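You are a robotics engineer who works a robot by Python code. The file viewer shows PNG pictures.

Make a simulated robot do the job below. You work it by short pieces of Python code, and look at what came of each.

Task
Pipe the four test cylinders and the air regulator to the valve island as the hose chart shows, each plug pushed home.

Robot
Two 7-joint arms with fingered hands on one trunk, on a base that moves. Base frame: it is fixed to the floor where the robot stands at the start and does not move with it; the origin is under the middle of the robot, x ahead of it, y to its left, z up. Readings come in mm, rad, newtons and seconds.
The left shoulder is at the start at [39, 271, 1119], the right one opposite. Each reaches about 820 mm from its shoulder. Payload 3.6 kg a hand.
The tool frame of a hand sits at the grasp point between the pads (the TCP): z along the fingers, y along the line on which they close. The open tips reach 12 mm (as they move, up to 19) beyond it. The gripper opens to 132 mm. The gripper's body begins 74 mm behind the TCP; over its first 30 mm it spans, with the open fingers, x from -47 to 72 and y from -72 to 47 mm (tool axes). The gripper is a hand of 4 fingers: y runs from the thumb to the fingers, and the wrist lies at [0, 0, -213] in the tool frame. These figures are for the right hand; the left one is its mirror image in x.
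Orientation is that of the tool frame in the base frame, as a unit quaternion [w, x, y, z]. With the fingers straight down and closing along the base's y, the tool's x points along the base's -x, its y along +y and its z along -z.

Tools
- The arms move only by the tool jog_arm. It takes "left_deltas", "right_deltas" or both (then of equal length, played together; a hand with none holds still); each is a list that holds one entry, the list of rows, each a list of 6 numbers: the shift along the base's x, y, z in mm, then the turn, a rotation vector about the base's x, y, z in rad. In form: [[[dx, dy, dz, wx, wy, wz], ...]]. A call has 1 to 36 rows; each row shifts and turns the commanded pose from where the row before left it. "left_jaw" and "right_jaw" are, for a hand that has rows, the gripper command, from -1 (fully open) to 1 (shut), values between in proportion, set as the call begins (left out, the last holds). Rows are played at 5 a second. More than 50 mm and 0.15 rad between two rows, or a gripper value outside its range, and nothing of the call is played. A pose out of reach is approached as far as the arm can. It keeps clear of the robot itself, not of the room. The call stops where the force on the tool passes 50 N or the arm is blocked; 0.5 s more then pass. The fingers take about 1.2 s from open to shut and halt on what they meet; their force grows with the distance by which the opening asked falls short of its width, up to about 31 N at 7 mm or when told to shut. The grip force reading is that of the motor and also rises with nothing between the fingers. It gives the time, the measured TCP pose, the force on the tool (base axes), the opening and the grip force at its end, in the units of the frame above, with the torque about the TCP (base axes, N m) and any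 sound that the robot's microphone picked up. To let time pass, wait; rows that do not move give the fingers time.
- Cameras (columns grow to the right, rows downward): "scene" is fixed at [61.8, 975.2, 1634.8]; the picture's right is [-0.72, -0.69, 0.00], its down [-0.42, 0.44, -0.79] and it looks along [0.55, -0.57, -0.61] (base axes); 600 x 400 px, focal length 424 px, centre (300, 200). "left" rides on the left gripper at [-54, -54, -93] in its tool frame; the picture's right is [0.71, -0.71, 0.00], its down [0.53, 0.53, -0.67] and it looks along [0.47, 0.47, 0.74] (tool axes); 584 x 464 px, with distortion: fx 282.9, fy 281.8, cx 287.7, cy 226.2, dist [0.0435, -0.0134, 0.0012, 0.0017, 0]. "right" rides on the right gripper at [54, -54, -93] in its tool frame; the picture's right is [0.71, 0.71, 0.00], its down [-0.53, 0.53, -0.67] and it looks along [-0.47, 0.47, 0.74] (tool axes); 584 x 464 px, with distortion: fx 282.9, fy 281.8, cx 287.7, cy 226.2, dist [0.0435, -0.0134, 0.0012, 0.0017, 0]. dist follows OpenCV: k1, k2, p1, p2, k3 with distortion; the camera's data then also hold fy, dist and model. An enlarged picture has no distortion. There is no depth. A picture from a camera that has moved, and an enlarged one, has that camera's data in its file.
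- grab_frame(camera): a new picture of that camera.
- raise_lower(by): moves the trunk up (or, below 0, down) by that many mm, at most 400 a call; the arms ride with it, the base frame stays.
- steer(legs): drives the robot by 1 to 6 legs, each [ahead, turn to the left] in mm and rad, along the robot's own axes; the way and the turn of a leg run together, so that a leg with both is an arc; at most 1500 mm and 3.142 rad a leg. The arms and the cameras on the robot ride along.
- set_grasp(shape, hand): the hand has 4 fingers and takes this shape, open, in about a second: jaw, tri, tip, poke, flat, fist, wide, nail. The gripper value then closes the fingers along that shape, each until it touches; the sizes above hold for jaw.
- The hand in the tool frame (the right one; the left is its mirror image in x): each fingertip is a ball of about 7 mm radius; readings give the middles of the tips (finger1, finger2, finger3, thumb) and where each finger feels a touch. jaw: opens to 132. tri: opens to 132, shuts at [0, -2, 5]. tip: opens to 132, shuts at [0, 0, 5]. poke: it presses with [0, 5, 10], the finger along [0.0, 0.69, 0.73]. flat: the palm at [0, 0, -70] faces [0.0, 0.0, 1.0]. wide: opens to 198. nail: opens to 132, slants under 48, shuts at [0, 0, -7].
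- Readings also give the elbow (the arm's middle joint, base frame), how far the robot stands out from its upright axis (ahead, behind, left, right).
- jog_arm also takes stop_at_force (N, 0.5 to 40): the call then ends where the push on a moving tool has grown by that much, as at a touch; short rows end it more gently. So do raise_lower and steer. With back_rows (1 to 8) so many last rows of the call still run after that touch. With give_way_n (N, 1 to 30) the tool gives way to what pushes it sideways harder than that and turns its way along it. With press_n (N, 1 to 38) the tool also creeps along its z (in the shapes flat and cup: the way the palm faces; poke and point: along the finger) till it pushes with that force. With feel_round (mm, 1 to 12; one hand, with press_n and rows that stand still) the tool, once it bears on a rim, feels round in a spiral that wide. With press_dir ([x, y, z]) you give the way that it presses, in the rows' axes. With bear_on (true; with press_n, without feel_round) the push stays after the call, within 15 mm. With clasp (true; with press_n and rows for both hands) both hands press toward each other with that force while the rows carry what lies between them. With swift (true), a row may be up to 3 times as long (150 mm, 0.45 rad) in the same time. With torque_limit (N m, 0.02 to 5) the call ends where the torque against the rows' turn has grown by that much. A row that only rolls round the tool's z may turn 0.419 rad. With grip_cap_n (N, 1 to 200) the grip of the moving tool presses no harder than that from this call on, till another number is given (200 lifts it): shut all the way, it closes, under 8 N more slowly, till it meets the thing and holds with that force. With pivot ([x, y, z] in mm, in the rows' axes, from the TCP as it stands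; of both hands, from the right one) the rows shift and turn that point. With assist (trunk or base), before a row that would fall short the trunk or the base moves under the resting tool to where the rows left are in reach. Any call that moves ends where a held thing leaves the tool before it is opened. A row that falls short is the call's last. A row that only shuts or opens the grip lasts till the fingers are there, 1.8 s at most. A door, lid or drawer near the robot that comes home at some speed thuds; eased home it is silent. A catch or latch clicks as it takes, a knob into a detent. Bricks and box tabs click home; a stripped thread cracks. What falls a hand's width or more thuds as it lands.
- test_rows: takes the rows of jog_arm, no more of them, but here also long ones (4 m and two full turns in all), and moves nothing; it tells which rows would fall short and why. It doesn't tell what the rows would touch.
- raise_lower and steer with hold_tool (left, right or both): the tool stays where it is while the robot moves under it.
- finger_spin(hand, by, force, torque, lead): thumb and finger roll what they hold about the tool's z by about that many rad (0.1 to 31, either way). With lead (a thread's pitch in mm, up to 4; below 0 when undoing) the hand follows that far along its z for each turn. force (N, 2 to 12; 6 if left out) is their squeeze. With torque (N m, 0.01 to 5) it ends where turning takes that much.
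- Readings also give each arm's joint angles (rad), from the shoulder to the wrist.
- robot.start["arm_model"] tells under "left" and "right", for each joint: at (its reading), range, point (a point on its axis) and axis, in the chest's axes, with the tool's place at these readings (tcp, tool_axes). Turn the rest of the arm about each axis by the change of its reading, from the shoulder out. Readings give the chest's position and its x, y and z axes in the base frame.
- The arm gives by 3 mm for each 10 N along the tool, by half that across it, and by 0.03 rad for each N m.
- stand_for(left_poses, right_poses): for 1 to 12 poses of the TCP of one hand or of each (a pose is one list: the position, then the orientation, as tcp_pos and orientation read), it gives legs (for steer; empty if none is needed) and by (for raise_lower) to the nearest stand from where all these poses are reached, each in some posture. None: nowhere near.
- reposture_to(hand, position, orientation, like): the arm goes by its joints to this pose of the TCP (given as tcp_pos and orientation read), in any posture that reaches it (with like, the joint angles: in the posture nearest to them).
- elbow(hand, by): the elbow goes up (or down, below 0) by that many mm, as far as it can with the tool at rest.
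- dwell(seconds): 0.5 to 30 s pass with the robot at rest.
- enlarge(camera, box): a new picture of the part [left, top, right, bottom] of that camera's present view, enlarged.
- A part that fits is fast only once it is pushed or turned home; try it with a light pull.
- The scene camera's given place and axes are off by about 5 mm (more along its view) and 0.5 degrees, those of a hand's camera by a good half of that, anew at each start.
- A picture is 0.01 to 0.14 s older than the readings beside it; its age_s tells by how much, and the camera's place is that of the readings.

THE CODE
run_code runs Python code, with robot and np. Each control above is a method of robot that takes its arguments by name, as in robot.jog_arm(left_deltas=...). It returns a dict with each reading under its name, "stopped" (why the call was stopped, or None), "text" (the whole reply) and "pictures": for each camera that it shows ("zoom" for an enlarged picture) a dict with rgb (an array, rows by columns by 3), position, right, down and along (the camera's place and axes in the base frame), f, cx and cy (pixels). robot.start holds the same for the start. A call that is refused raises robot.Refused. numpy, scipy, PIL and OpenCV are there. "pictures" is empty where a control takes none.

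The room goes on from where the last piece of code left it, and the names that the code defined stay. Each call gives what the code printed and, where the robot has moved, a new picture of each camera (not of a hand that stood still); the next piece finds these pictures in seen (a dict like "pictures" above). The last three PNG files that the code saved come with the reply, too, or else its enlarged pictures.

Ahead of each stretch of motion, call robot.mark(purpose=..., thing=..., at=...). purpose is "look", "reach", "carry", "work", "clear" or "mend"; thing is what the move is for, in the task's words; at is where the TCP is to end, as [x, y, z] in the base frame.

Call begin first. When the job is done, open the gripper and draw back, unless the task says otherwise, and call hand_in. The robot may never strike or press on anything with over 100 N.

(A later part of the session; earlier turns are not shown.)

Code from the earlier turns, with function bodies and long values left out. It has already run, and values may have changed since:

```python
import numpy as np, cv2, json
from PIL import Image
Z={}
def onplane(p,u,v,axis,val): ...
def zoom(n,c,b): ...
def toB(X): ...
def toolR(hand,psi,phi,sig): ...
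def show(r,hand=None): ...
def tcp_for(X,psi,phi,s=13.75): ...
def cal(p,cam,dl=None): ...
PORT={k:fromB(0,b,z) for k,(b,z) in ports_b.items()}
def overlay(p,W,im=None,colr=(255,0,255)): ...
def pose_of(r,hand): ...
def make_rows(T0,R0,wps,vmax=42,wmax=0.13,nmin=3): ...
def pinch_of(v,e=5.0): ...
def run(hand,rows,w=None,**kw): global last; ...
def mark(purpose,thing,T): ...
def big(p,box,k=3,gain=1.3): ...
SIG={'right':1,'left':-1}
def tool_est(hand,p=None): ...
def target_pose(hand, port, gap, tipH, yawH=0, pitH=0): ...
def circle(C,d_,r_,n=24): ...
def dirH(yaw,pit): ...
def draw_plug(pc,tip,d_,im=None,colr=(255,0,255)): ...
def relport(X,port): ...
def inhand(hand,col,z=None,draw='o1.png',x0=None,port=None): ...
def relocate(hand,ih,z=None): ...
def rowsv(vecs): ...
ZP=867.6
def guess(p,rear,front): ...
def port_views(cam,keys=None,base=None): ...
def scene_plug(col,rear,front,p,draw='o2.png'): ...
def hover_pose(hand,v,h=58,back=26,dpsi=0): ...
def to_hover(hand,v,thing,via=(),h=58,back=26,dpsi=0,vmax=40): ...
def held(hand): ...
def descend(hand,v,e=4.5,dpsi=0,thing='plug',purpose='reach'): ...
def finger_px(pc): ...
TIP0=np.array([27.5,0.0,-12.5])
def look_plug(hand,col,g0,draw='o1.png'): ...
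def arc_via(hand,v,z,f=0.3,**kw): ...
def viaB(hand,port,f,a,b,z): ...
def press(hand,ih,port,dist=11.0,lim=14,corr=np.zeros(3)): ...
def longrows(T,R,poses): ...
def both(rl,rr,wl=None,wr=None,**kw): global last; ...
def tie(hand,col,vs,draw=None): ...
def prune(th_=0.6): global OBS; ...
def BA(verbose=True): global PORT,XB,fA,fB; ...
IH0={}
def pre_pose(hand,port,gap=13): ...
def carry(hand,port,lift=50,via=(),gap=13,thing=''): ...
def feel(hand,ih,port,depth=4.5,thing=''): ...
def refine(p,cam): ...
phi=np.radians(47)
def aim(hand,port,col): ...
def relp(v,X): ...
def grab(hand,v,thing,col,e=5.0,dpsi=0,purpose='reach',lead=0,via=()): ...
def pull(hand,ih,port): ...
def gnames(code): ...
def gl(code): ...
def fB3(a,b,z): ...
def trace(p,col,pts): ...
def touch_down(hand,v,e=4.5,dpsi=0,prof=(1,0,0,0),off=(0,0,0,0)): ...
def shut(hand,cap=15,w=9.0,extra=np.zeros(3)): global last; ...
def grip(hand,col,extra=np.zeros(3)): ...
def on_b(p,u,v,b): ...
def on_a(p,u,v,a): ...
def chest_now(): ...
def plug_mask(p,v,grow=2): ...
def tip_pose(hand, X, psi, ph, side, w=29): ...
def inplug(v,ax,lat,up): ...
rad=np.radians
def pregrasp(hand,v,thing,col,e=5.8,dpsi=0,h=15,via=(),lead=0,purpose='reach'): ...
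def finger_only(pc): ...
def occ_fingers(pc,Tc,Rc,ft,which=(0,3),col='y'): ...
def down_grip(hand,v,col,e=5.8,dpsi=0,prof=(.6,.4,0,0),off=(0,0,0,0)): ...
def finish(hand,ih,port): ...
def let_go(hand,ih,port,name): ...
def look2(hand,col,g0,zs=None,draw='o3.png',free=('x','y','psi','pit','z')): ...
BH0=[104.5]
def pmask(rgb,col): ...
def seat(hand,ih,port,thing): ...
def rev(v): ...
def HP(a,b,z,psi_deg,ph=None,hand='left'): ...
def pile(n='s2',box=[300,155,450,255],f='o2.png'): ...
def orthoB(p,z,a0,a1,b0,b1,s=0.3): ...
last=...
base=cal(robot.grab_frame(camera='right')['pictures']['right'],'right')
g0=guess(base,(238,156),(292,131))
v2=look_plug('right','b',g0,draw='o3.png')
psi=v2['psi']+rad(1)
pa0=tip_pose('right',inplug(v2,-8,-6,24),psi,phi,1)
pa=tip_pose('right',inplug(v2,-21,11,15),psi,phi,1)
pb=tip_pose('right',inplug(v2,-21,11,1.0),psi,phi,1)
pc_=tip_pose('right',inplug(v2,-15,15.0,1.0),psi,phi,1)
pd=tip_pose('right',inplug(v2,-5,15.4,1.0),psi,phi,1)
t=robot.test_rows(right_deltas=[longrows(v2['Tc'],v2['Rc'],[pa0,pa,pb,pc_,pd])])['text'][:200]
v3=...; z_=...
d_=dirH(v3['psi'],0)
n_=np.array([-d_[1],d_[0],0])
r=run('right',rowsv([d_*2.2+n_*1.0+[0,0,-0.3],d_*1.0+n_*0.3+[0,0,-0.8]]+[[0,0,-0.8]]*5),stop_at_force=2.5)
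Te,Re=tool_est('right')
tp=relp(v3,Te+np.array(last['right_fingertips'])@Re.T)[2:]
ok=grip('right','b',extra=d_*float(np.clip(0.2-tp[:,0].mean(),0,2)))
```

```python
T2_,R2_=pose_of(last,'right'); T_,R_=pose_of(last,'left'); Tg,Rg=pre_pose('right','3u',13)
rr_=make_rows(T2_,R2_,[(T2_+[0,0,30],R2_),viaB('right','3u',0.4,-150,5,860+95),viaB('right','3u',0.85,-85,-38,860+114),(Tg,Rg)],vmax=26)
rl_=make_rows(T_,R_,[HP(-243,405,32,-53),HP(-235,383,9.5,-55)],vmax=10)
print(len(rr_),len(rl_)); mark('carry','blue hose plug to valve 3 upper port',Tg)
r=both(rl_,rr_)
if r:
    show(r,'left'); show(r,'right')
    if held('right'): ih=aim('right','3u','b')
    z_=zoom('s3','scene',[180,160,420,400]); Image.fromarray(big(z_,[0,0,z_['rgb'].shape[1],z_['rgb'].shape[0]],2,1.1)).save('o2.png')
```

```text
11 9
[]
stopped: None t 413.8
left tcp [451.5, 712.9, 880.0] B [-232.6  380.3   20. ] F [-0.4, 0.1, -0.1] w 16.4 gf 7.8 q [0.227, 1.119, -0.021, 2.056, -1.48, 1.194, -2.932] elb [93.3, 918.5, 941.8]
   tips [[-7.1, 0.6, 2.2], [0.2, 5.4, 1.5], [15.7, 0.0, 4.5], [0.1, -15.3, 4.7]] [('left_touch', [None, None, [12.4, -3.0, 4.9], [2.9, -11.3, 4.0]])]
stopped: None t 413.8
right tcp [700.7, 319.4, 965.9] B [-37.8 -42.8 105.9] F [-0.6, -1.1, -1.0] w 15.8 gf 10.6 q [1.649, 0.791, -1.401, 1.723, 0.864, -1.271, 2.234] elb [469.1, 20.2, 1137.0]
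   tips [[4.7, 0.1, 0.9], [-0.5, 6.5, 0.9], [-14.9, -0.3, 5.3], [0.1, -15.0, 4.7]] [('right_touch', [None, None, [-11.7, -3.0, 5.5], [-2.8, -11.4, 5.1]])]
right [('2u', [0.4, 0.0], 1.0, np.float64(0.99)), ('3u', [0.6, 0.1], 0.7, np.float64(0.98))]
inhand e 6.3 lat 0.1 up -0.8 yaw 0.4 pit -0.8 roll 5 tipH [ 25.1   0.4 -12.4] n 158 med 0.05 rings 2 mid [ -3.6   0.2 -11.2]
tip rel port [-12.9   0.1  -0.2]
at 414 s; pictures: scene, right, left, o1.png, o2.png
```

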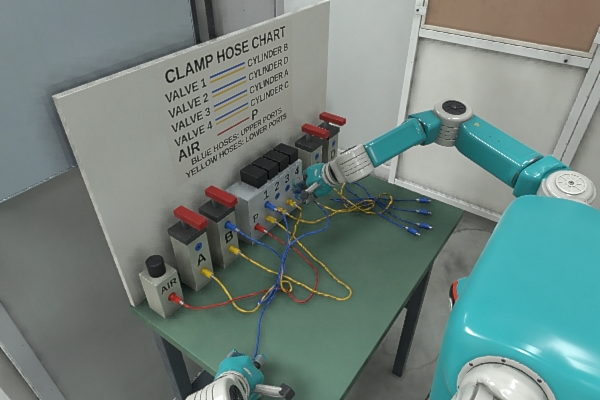

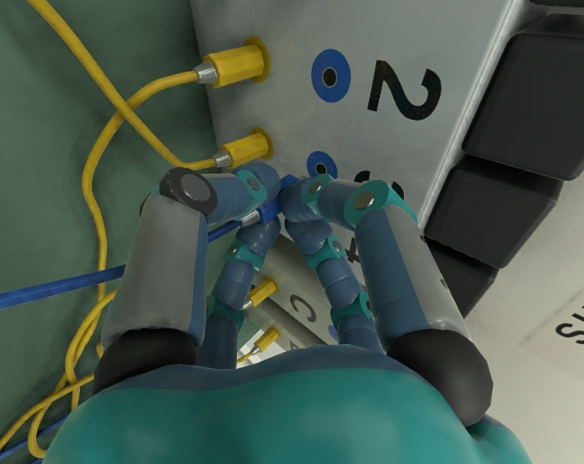

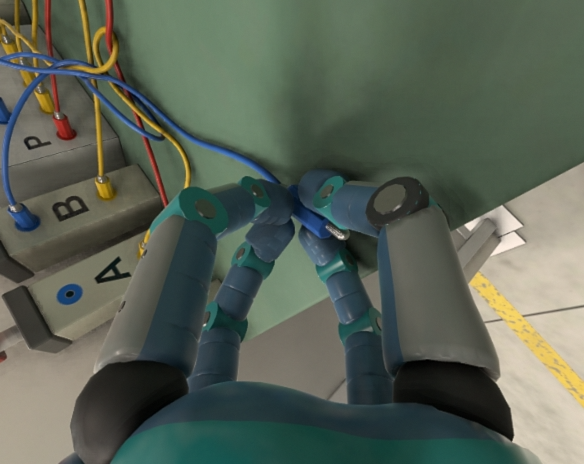

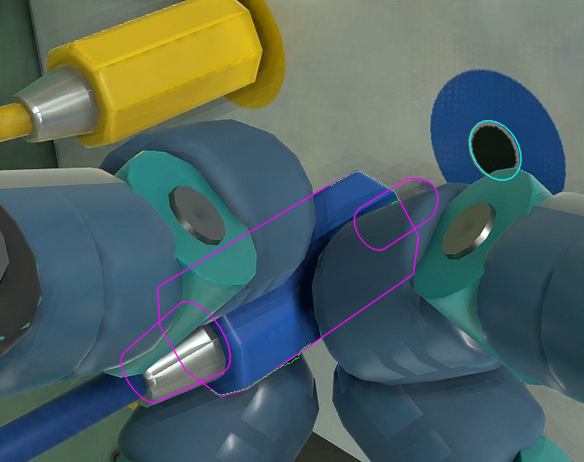

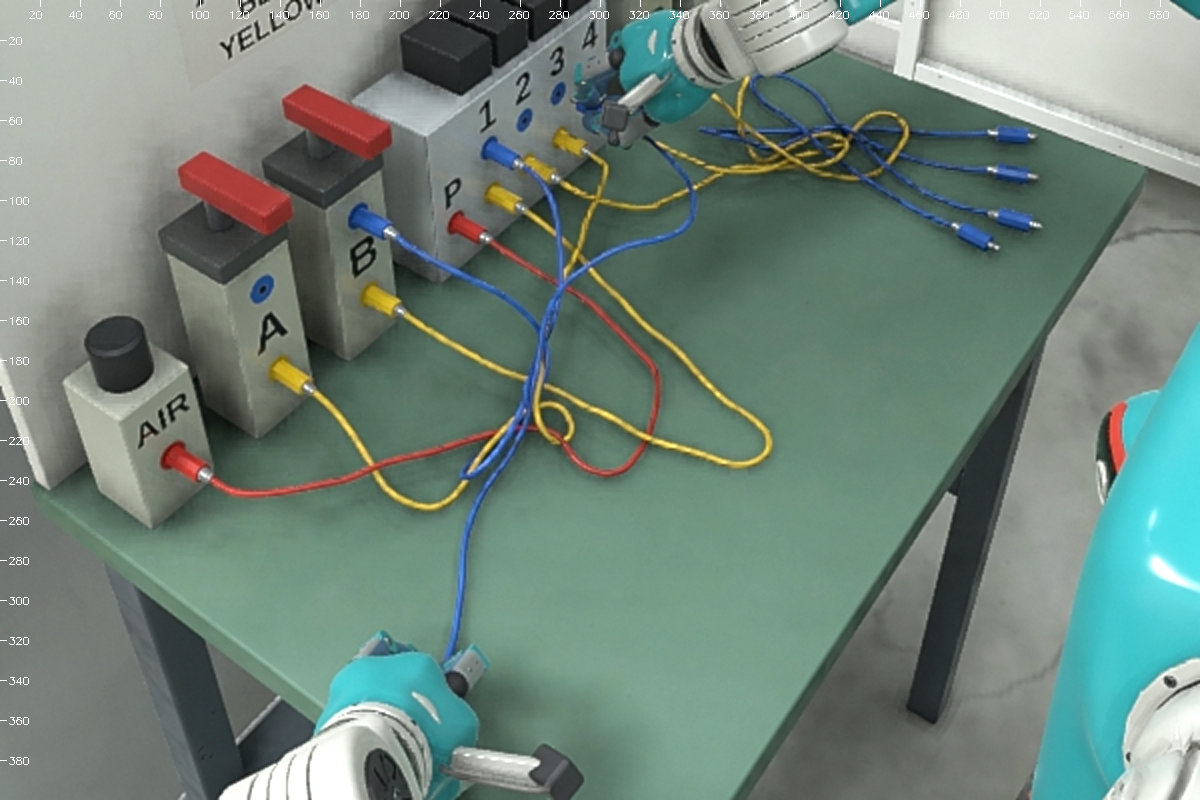

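```python
ih,ok=seat('right',ih,'3u','blue hose plug into valve 3 upper port'); print(ok)
z_=zoom('s3','scene',[180,160,420,400]); Image.fromarray(big(z_,[0,0,z_['rgb'].shape[1],z_['rgb'].shape[0]],2,1.1)).save('o2.png')
```

```text
corr [9.9 1.3 0.2] [-0. -0.  0.] angle 0.6
feel: stopped in row 9 (right hand): the force on the tool changed by as much as was asked; the commanded pose now lies on the row's line, as far along as the tool got F [-1.0, -1.5, 0.7] []
right [('2u', [-0.0, 0.3], 1.0, np.float64(1.0))]
tip rel port [2.  1.5 0.5]
check the entry
False
at 416 s; pictures: scene, right, o1.png, o2.png
```

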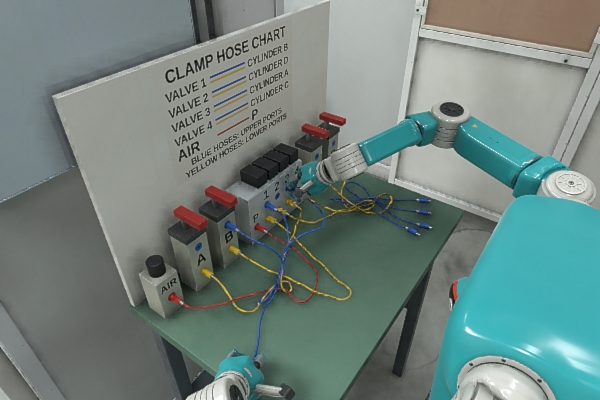

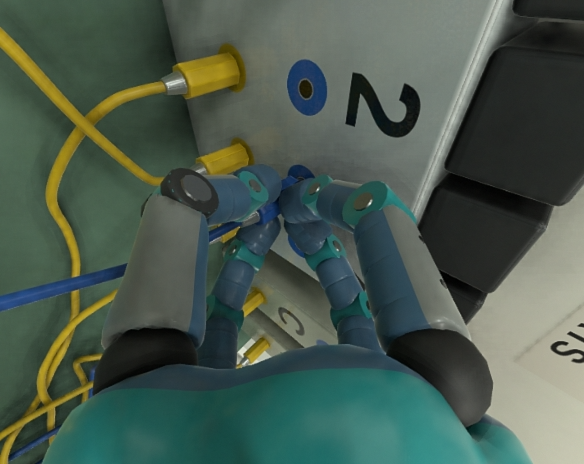

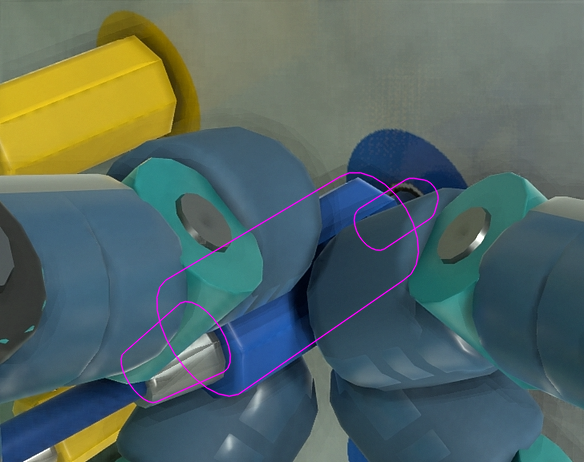

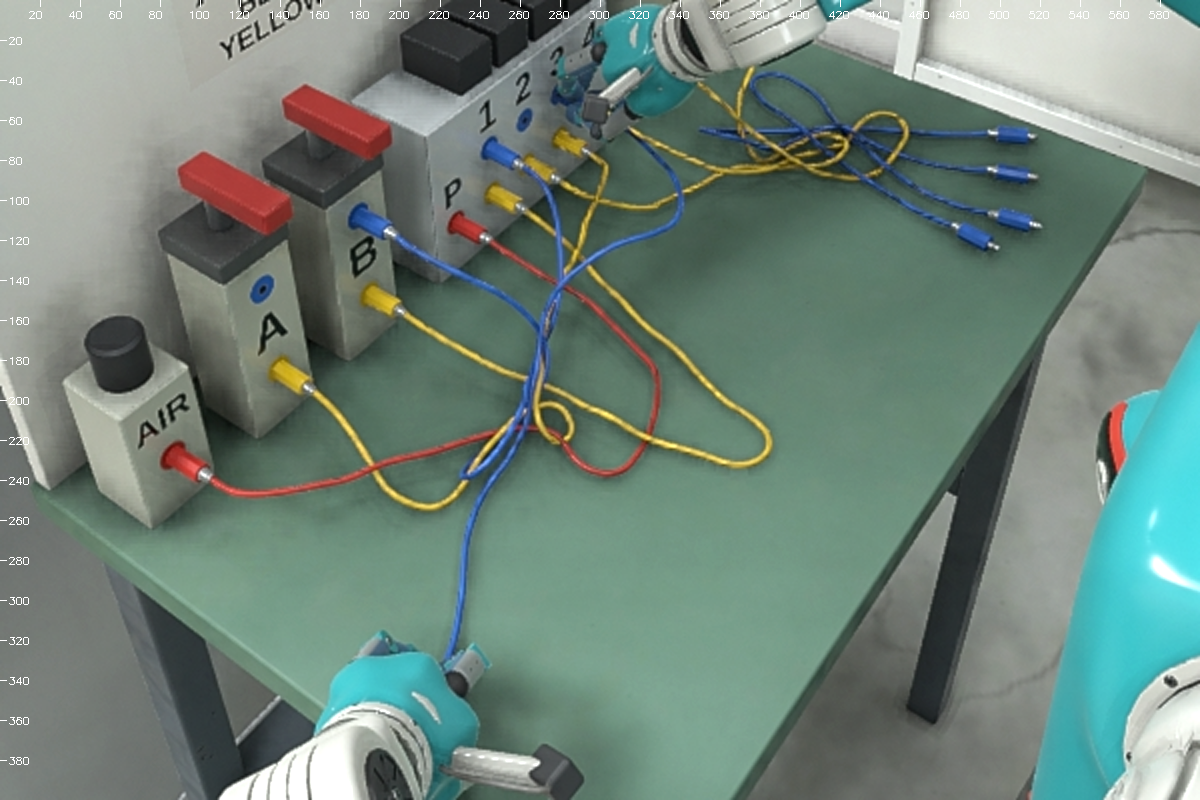

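```python
def finish(hand,ih,port):
    e=relport(ih['tip'],port); F=max(-np.array(last[hand+'_wrist_force'])@fA,0)
    corr=-np.clip(0.6*e[1],-1.2,1.2)*fB-np.array([0,0,np.clip(0.6*e[2],-1.2,1.2)])
    ih=press(hand,ih,port,dist=float(17.2-e[0]-0.45*F),lim=18,corr=corr)
    if not ih['snap']: print('no snap'); return ih,False
    ih=pull(hand,ih,port); return ih,ih['pull']>2
ih,ok=finish('right',ih,'3u'); print(ok)
z_=zoom('s2','scene',[300,155,450,255]); Image.fromarray(big(z_,[0,0,z_['rgb'].shape[1],z_['rgb'].shape[0]],2,1.1)).save('o2.png')
Image.fromarray(orthoB(cal(Z['s2'],'scene'),8,-360,-20,-380,-40,0.35)).save('o3.png')
```

```text
press: None F [-12.2  -4.4   1.1] ['heard: snap'] gf 15.5 [[-14.9, -0.3, 5.3], [0.1, -13.8, 5.3]]
right [('2u', [-0.1, 1.3], 1.0, np.float64(0.98)), ('4u', [0.5, 1.4], 1.0, np.float64(0.97))]
tip rel port [10.8  1.1  0.4]
right [('2u', [0.3, 0.9], 1.0, np.float64(0.98)), ('4u', [0.9, 0.5], 0.5, np.float64(0.98))]
pull: F [2.7 1.1 1.5] along 2.9 [] tip rel port [9.6 0.4 0.3] room 15.5
True
at 420 s; pictures: scene, right, o1.png, o2.png, o3.png
```

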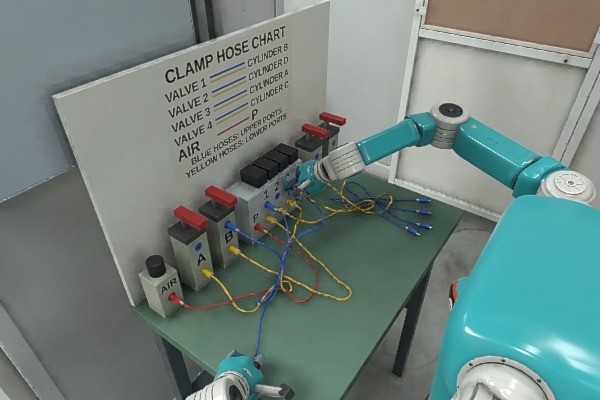

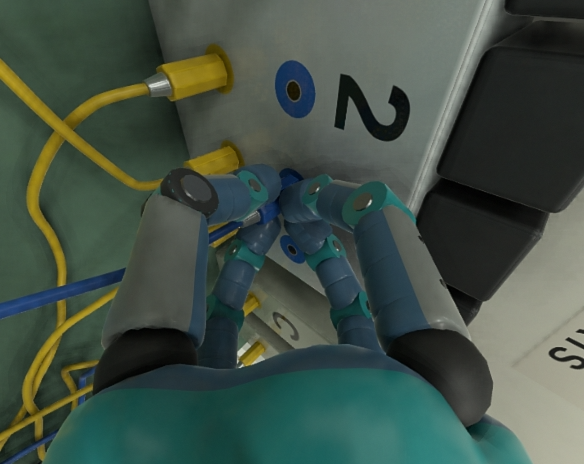

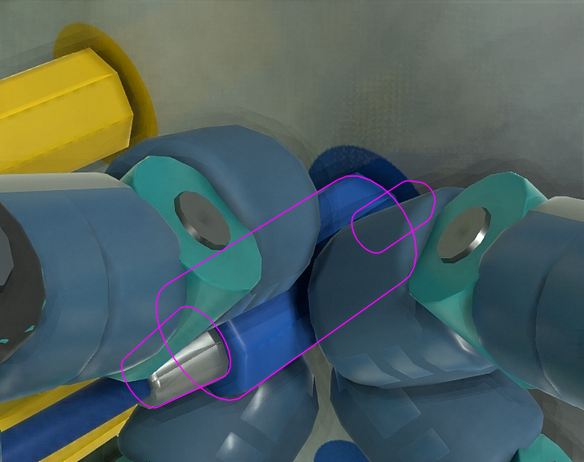

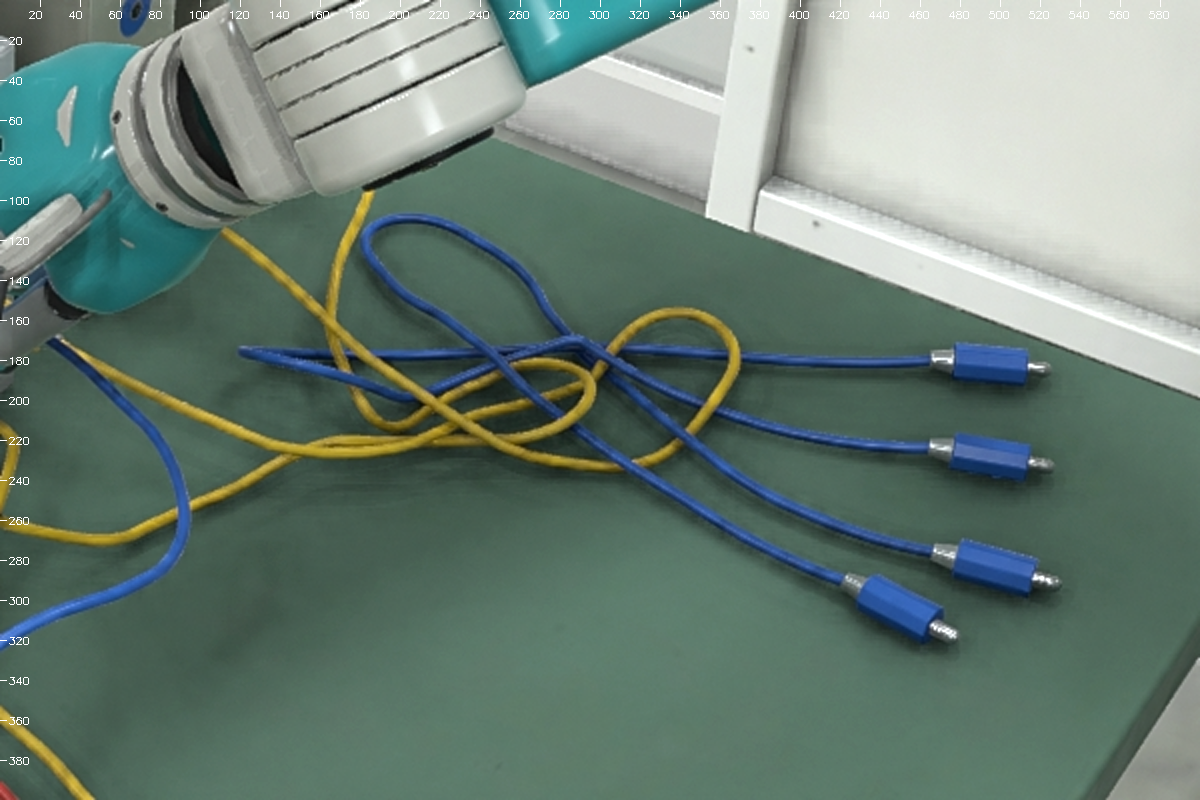

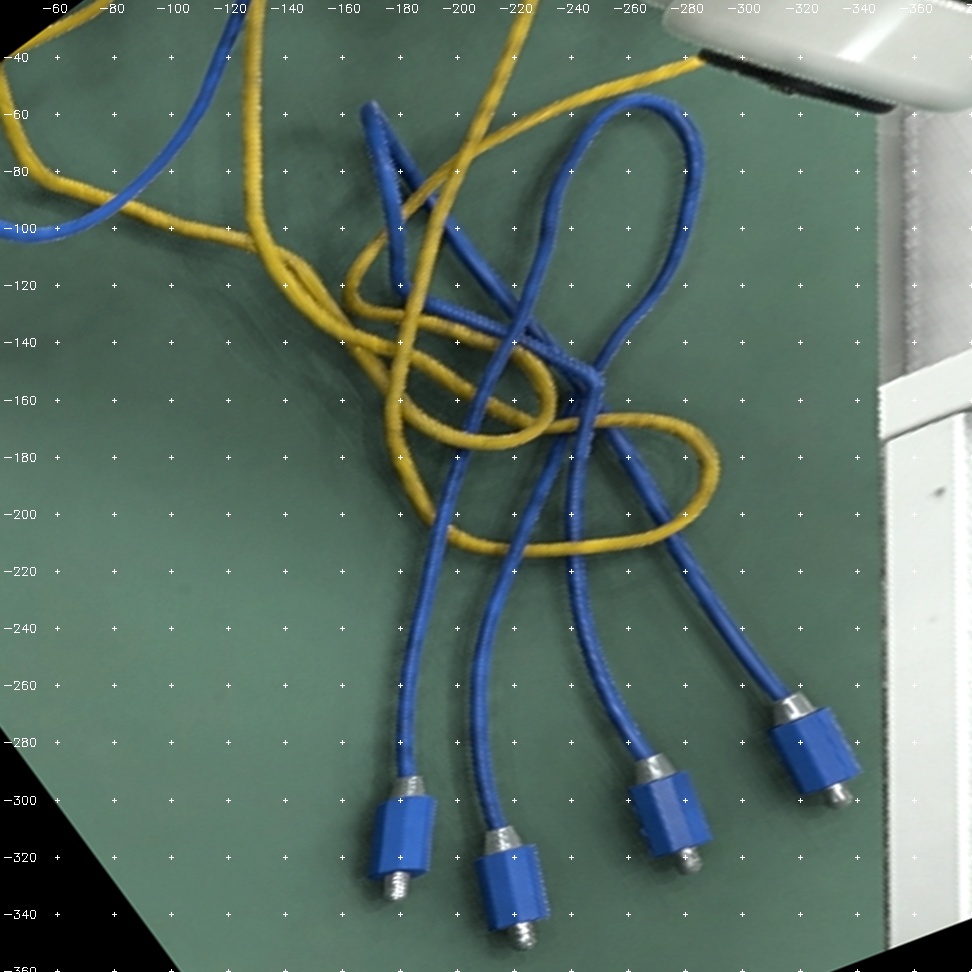

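```python
let_go('right',ih,'3u','BH1b')
T_,R_=pose_of(last,'left'); mark('carry','blue hose plug for cylinder A, set down to grip it from behind',T_-[0,0,3])
r=run('left',rowsv([[0,0,-1.2]]*5),stop_at_force=2.5); print(r['stopped'],r['left_wrist_force'])
T_,R_=pose_of(last,'left'); mark('clear','blue hose plug for cylinder A',T_+[0,0,50])
r=run('left',rowsv([[0,0,1.5],[0,0,3.5],[0,0,10],[0,0,18],[0,0,14],[0,0,6]]),w=29,grip_cap_n=15); show(r,'left')
pin=T_+R_@np.array([7.3,-7.3,5]); g0=dict(x=pin[0],y=pin[1],psi=rad(122)); p1=look_plug('left','b',g0,draw='o1.png')
```

```text
slide stopped in row 3 (right hand): the force on the tool changed by as much as was asked; the commanded pose now lies on the row's line, as far along as the tool got [3.3, 0.2, 0.9]
let go: None [0.0, -0.2, -0.1] [] 28.4
stopped in row 3 (left hand): the force on the tool changed by as much as was asked; the commanded pose now lies on the row's line, as far along as the tool got [0.8, 1.3, 2.4]
stopped: None t 426.0
left tcp [452.2, 711.1, 932.4] B [-232.2  378.4   72.4] F [0.6, 0.0, 0.0] w 29.0 gf 0.0 q [0.311, 1.183, 0.03, 2.075, -1.4, 1.251, -2.843] elb [108.0, 927.3, 969.2]
   tips [[-20.6, 0.2, 4.4], [-0.9, 20.6, 4.9], [20.6, 0.0, 4.9], [-0.3, -21.3, 4.8]] []
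{'z': 867.6, 'pit': 0.0, 'roll': 5.71, 'x': 446.38, 'y': 713.86, 'psi': 123.65, 'med': 0.04, 'n': 290.0} B [-237.6  381.9    7.6]
at 426 s; pictures: scene, right, left, o1.png
```

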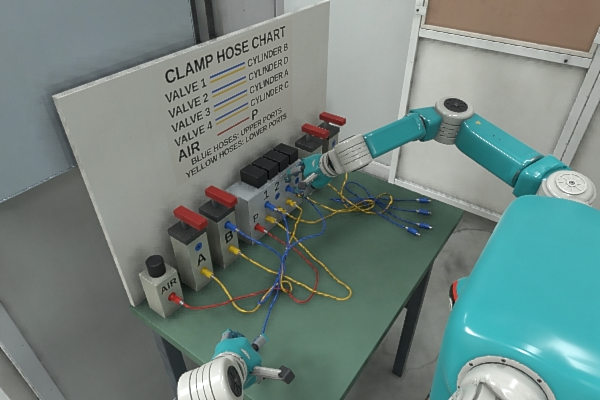

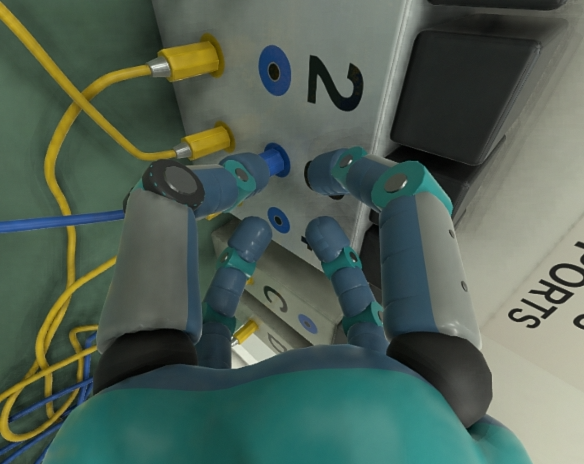

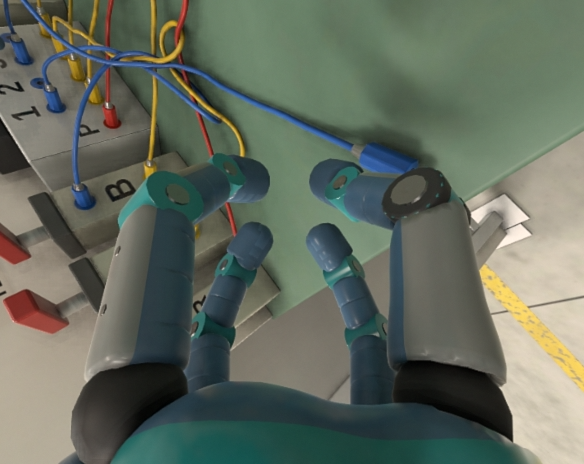

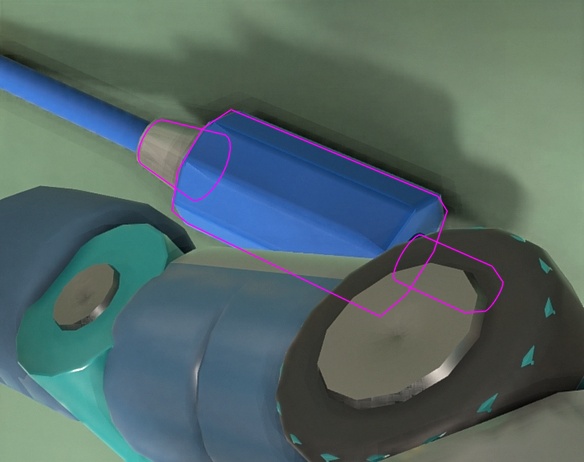

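```python
mark('reach','blue hose plug for cylinder A upper',tcp_for(pinch_of(p1,5),p1['psi'],phi))
last=r=robot.elbow(hand='left',by=200); show(r,'left')
T_,R_=pose_of(last,'left'); Th,Rh=hover_pose('left',p1,h=56,back=24,dpsi=rad(-3))
c_=toB([p1['x'],p1['y'],ZP])
wps=[HP(c_[0]+8,c_[1]-8,78,0,26),HP(c_[0]+12,c_[1]-16,80,62,24),(Th,Rh)]
rows=make_rows(T_,R_,wps,vmax=40,wmax=0.14); print(len(rows))
Rg=toolR('left',p1['psi']-rad(3),phi,SIG['left']); Tg=tcp_for(pinch_of(p1,5.8),p1['psi'],phi,s=13.7); Tp,Rp=target_pose('left','Au',-10,TIP0)
print(robot.test_rows(left_deltas=[rows+longrows(Th,Rh,[(Tg,Rg),HP(-190,350,100,75),(Tp-50*fA,Rp),(Tp,Rp)])])['text'][:300])
```

```text
stopped: None t 427.2
left tcp [452.1, 711.3, 932.3] B [-232.2  378.6   72.3] F [-0.1, 0.2, -0.6] w 29.8 gf 0.1 q [0.431, 1.58, -0.354, 2.082, -1.098, 0.841, -3.0] elb [92.8, 949.2, 1081.6]
   tips [[-20.6, 0.2, 4.4], [-0.6, 21.6, 4.7], [20.6, 0.0, 4.9], [-0.3, -21.3, 4.8]] []
25
every row is in reach
left fingertips at the last pose, as now bent (base frame): [[693.0, 627.0, 1005.0], [689.0, 656.0, 1005.0], [669.0, 653.0, 983.0], [673.0, 624.0, 983.0]]
at 427 s; pictures: scene
```

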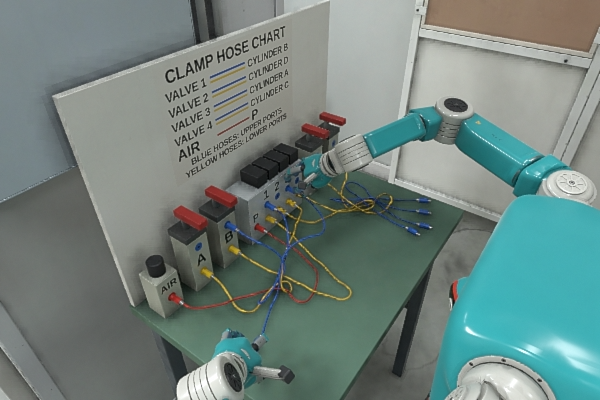

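```python
r=run('left',rows,w=29); show(r,'left'); print([l for l in r['text'].split('\n') if 'reach' in l])
port_views('left'); p1=look_plug('left','b',p1,draw='o1.png')
```

```text
stopped: None t 432.7
left tcp [458.6, 692.1, 937.0] B [-228.3  358.7   77. ] F [1.0, 0.0, 0.0] w 29.8 gf 0.0 q [1.883, 0.756, -1.848, 1.595, -1.288, 1.96, 0.675] elb [357.5, 755.1, 1196.3]
   tips [[-20.6, 0.2, 4.4], [-0.6, 21.6, 4.7], [20.6, 0.0, 4.9], [-0.3, -21.3, 4.8]] []
[]
left []
{'z': 867.6, 'pit': 0.0, 'roll': -9.97, 'x': 447.82, 'y': 713.3, 'psi': 123.77, 'med': 0.05, 'n': 323.0} B [-236.2  381.2    7.6]
at 433 s; pictures: scene, left, o1.png
```

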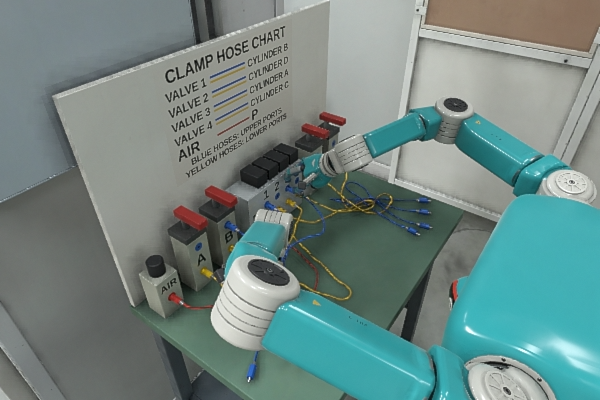

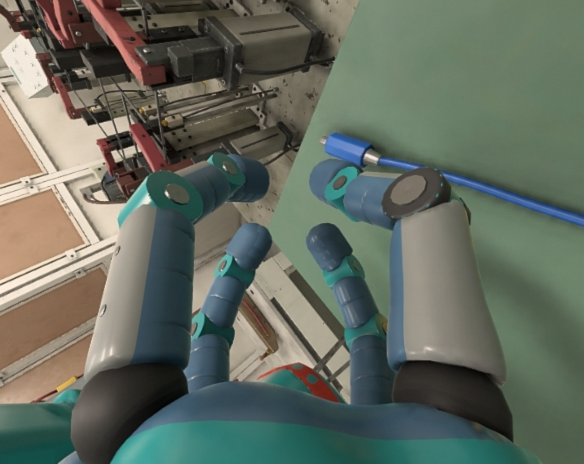

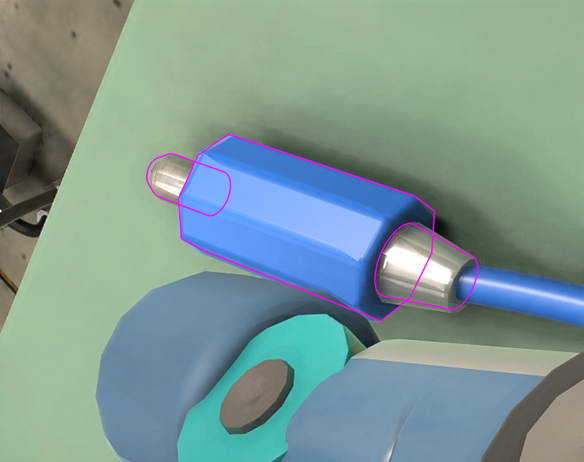

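```python
r=pregrasp('left',p1,'blue hose plug for cylinder A upper','b',h=14,lead=-5,dpsi=rad(-3))
v3=look_plug('left','b',p1,draw='o1.png'); print('tips',relp(v3,v3['Tc']+np.array(last['left_fingertips'])@v3['Rc'].T)[2:],r['left_elbow'],r['left_joint angles'],r['left_wrist_force'])
use=v3 if (v3['med']<0.15 and abs(v3['psi']-p1['psi'])<0.07 and np.hypot(v3['x']-p1['x'],v3['y']-p1['y'])<2.5) else None
if use: ok=down_grip('left',use,'b',dpsi=p1['psi']-rad(3)-use['psi']); print(ok)
```

```text
{'z': 867.6, 'pit': 0.0, 'roll': -4.18, 'x': 447.73, 'y': 713.91, 'psi': 124.0, 'med': 0.04, 'n': 256.0} B [-236.2  381.8    7.6]
tips [[ -4.8  15.7  13.2]
 [ -7.  -14.1  13. ]] [359.0, 746.3, 1197.4] [1.895, 0.731, -2.016, 1.634, -1.279, 1.782, 0.675] [0.8, -0.8, 0.5]
stopped in row 9 (left hand): the force on the tool changed by as much as was asked; the commanded pose now lies on the row's line, as far along as the tool got []
down: axial -0.7 lateral -0.4 up 0.4 F [0.5, -0.3, 2.8] touch [None, None, [25.0, -3.0, 9.6], [3.4, -22.3, 12.6]] rear tips z [867.  867.4]
tips [[1.0, 13.8, -0.5], [-0.9, -14.5, -0.2]] [1.868, 0.735, -2.026, 1.635, -1.302, 1.759, 0.681] [358.8, 749.6, 1188.5]
shut: w 16.9 gf 15.3 tips [[-7.2, -0.7, 1.9], [-0.1, 3.2, 0.7], [15.6, -0.2, 4.2], [0.9, -15.1, 5.1]] F [0.9, -1.2, 3.0] [None, None, [12.5, -2.7, 5.6], [3.5, -12.7, 5.0]]
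inhand e 5.0 lat -0.1 up -0.6 yaw -0.3 pit -0.7 roll -2 tipH [ 25.7   0.2 -12.4] n 181 med 0.07 rings 0 mid [ -4.3   0.4 -11.4]
True
at 439 s; pictures: scene, left, o1.png, o3.png
```

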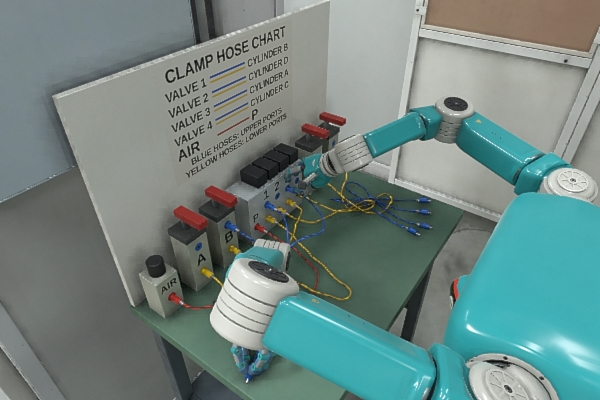

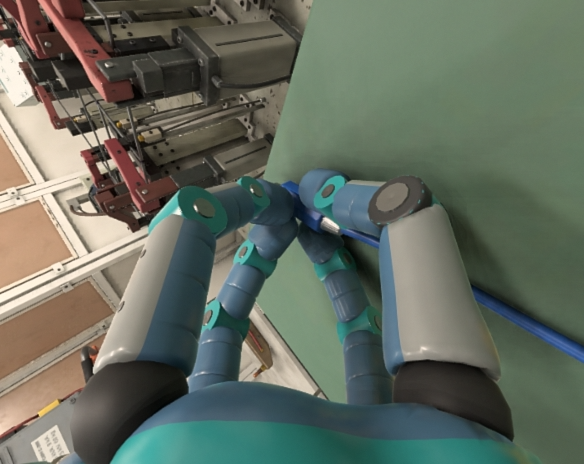

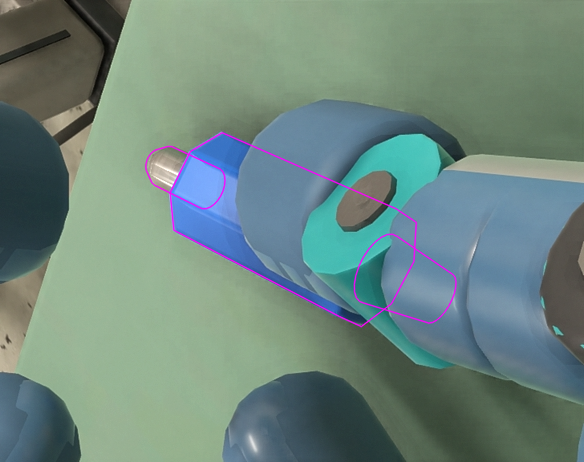

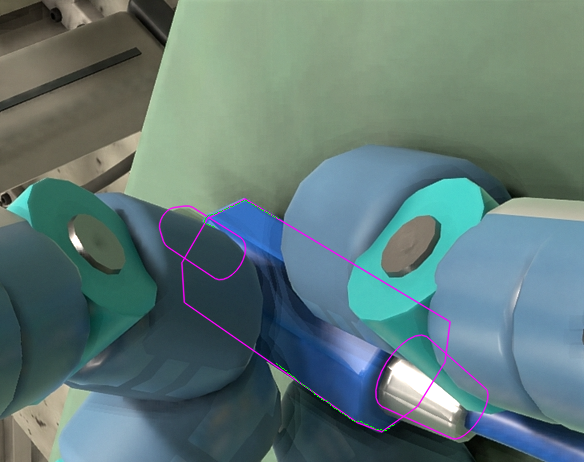

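```python
via=[viaB('left','Au',0.18,-220,364,860+72),viaB('left','Au',0.55,-168,326,860+126),viaB('left','Au',0.93,-95,286,860+141)]
r=carry('left','Au',lift=30,via=via,thing='blue hose plug to cylinder A upper port')
if r and held('left'): ih=aim('left','Au','b')
```

```text
carried: None [] gf 15.1 tips [[13.6, 0.8, 5.6], [-0.5, -15.8, 4.7]] F [-0.3, -0.2, -0.4] q [2.026, 0.984, -1.92, 1.801, -2.07, 0.892, -0.824] elbow [305.0, 802.8, 1244.7] []
left [('Au', [0.5, 0.4], 0.6, np.float64(0.98))]
inhand e 6.8 lat 0.0 up 0.4 yaw 0.9 pit -4.0 roll -3 tipH [ 25.1  -0.2 -12.3] n 178 med 0.11 rings 1 mid [ -3.   -0.7 -10.8]
tip rel port [-13.2  -0.8  -2.6]
at 444 s; pictures: scene, left, o1.png
```

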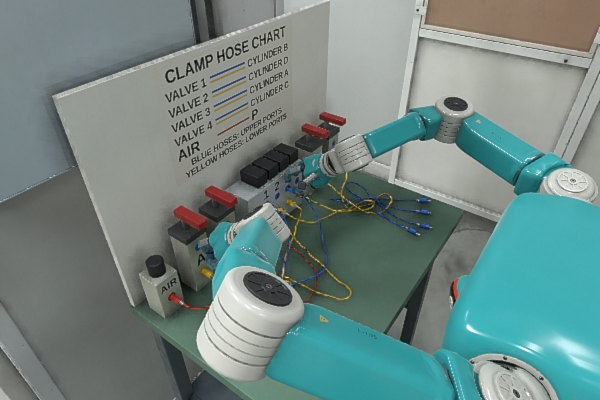

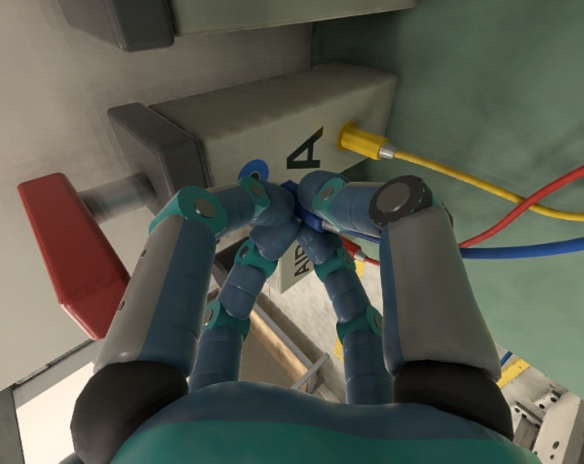

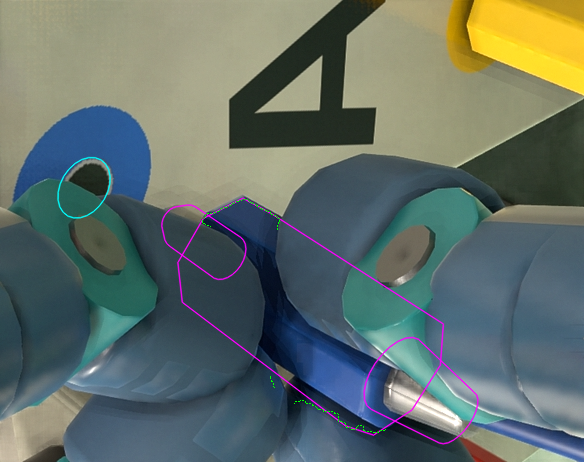

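```python
zr=robot.enlarge(camera='left',box=[241,135,361,240])['pictures']['zoom']; Z['t']=zr
hsv=cv2.cvtColor(cv2.GaussianBlur(np.ascontiguousarray(zr['rgb']),(3,3),0),cv2.COLOR_RGB2HSV)
for nm,(u_,v_) in dict(top1=(245,205),top2=(215,215),plug2=(320,370),plug3=(350,400),fingL=(300,395),fingL2=(320,405),fingL3=(340,425),fing1=(220,280),fing2=(330,180)).items(): print(nm,hsv[v_,u_])
BH0[0]=106.2
ih=inhand('left','b',z=zr,port='Au',x0=IH0['left']['x'],draw='dbg'); print(relport(ih['tip'],'Au')); BH0[0]=104.5
im_=np.clip(zr['rgb'][150:462,120:500]*2.2,0,255).astype(np.uint8); Image.fromarray(cv2.resize(im_,None,fx=2.5,fy=2.5,interpolation=cv2.INTER_CUBIC)).save('o2.png')
```

```text
top1 [109 137  65]
top2 [107 173  62]
plug2 [109 172 114]
plug3 [111 141 121]
fingL [109 187  15]
fingL2 [108 132  56]
fingL3 [106 118  67]
fing1 [101  92  47]
fing2 [103  79  61]
inhand e 7.1 lat -0.0 up -0.4 yaw 0.6 pit 0.1 roll 1 tipH [ 24.9  -0.4 -11.1] n 209 med 0.10 rings 1 mid [ -3.   -0.7 -10.8]
[-13.5  -1.   -1.4]
at 444 s; pictures: o1.png, o2.png
```

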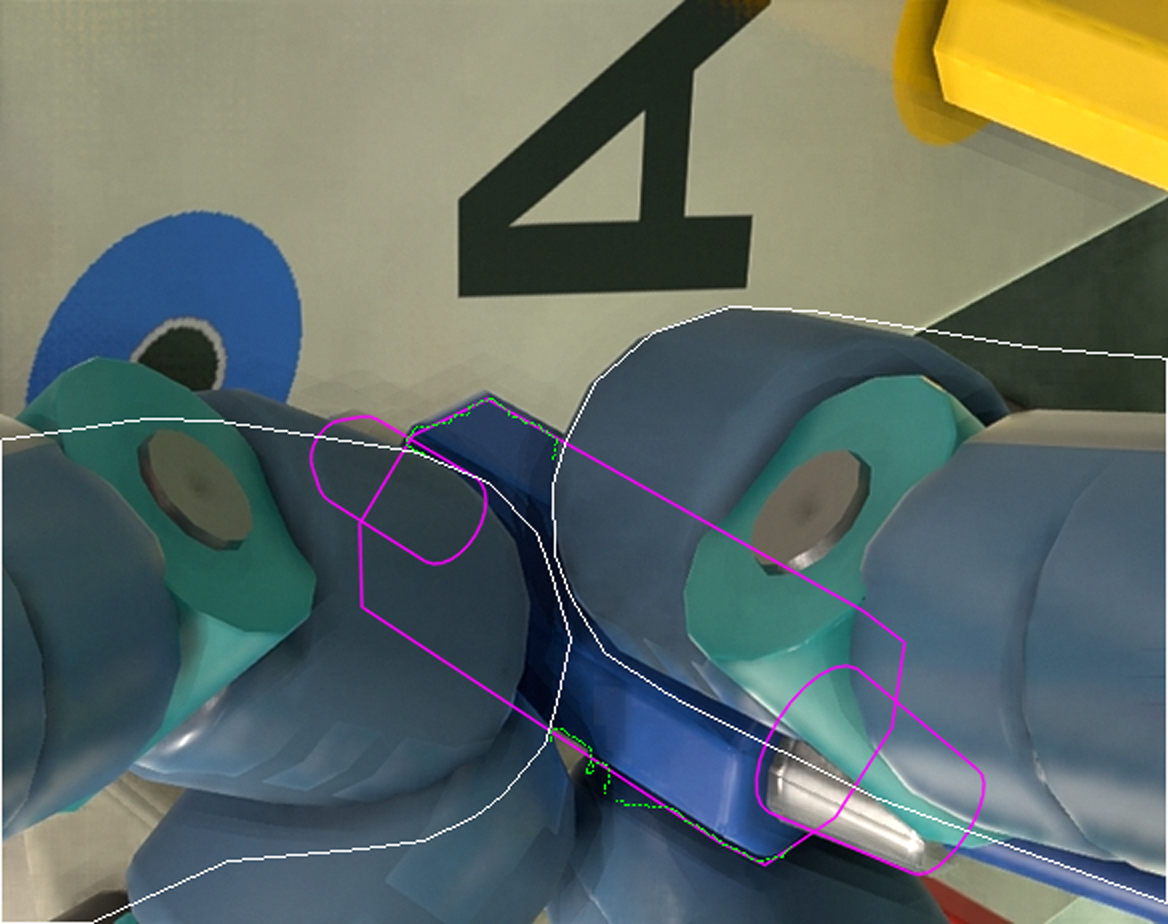

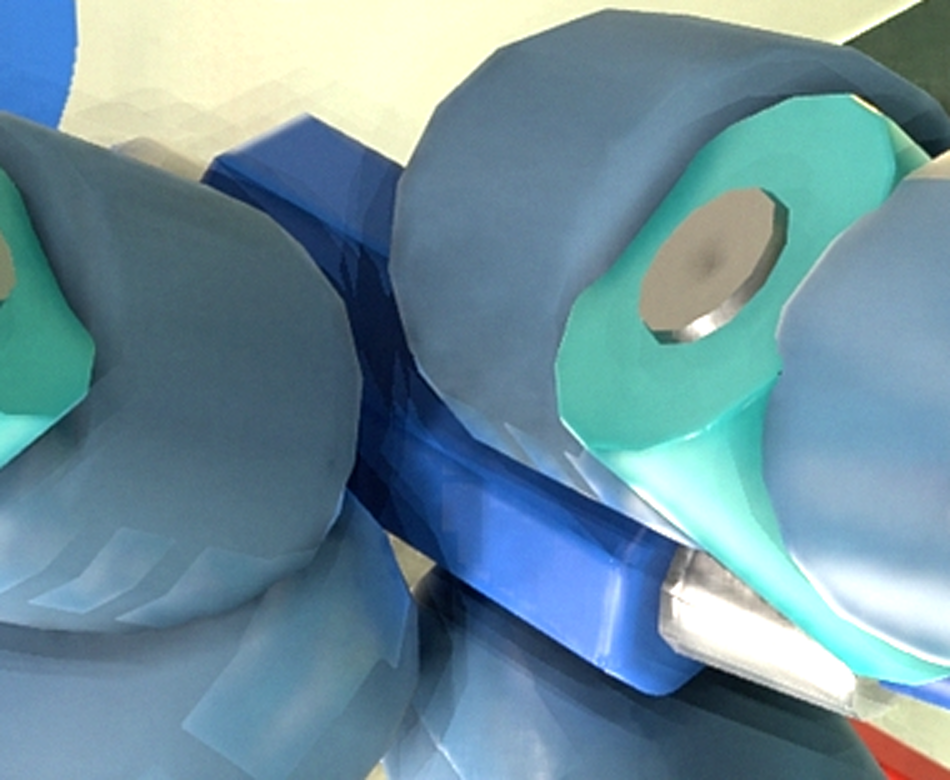

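```python
ih,ok=seat('left',ih,'Au','blue hose plug into cylinder A upper port'); print(ok)
z_=zoom('s3','scene',[160,190,280,290]); Image.fromarray(big(z_,[0,0,z_['rgb'].shape[1],z_['rgb'].shape[0]],2,1.1)).save('o2.png')
```

```text
corr [10.2  2.4  1.4] [0. 0. 0.] angle 1.0
feel: stopped in row 9 (left hand): the force on the tool changed by as much as was asked; the commanded pose now lies on the row's line, as far along as the tool got F [-2.8, -0.2, 0.3] []
left []
tip rel port [ 2.4  2.5 -0.1]
check the entry
False
at 446 s; pictures: scene, left, o1.png, o2.png
```

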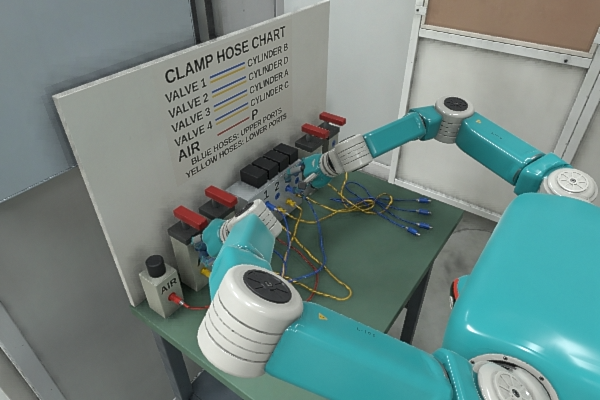

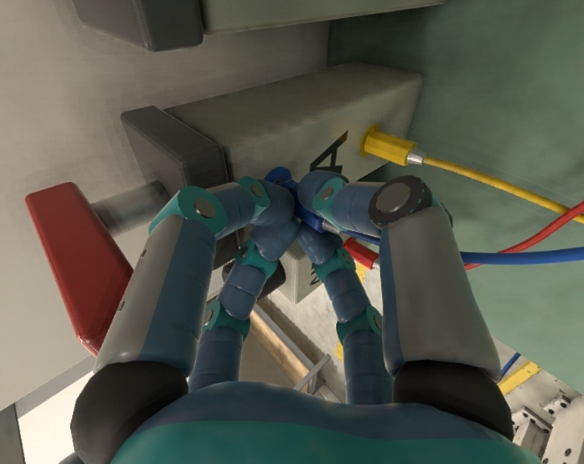

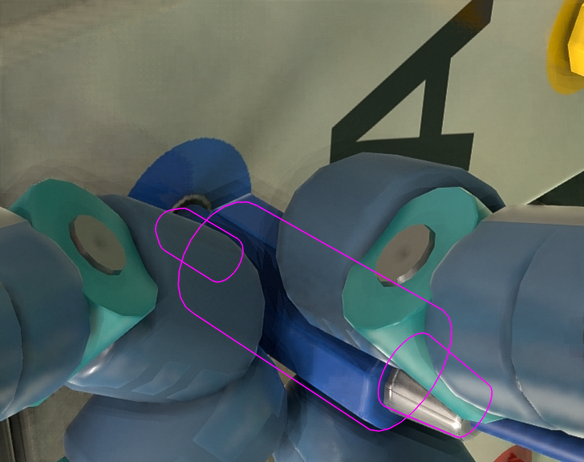

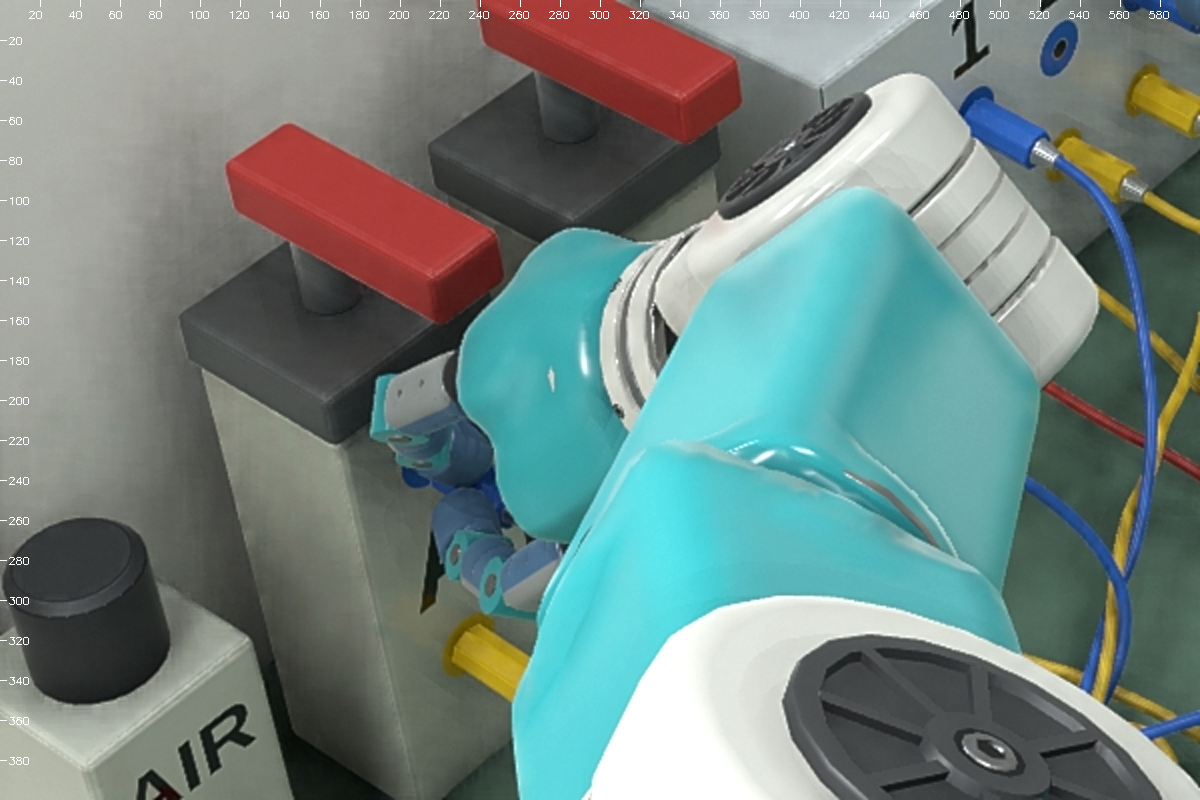

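```python
r=run('left',rowsv([-fB*1.2,-fB*0.8+fA*0.8,fA*1.0,fA*1.0]),stop_at_force=4); print(r['stopped'],r['left_wrist_force'])
port_views('left'); ih=relocate('left',ih); print(relport(ih['tip'],'Au'))
im_=draw_plug(ih['pc'],ih['tip'],ih['d']); overlay(ih['pc'],circle(PORT['Au'],fA,3.8),im_,(0,255,255)); Image.fromarray(cv2.resize(im_,None,fx=2,fy=2,interpolation=cv2.INTER_CUBIC)).save('o1.png')
```

```text
stopped in row 4 (left hand): the force on the tool changed by as much as was asked; the commanded pose now lies on the row's line, as far along as the tool got [-2.2, 1.8, -0.4]
left []
[3.4 0.5 0.2]
at 448 s; pictures: scene, o1.png
```

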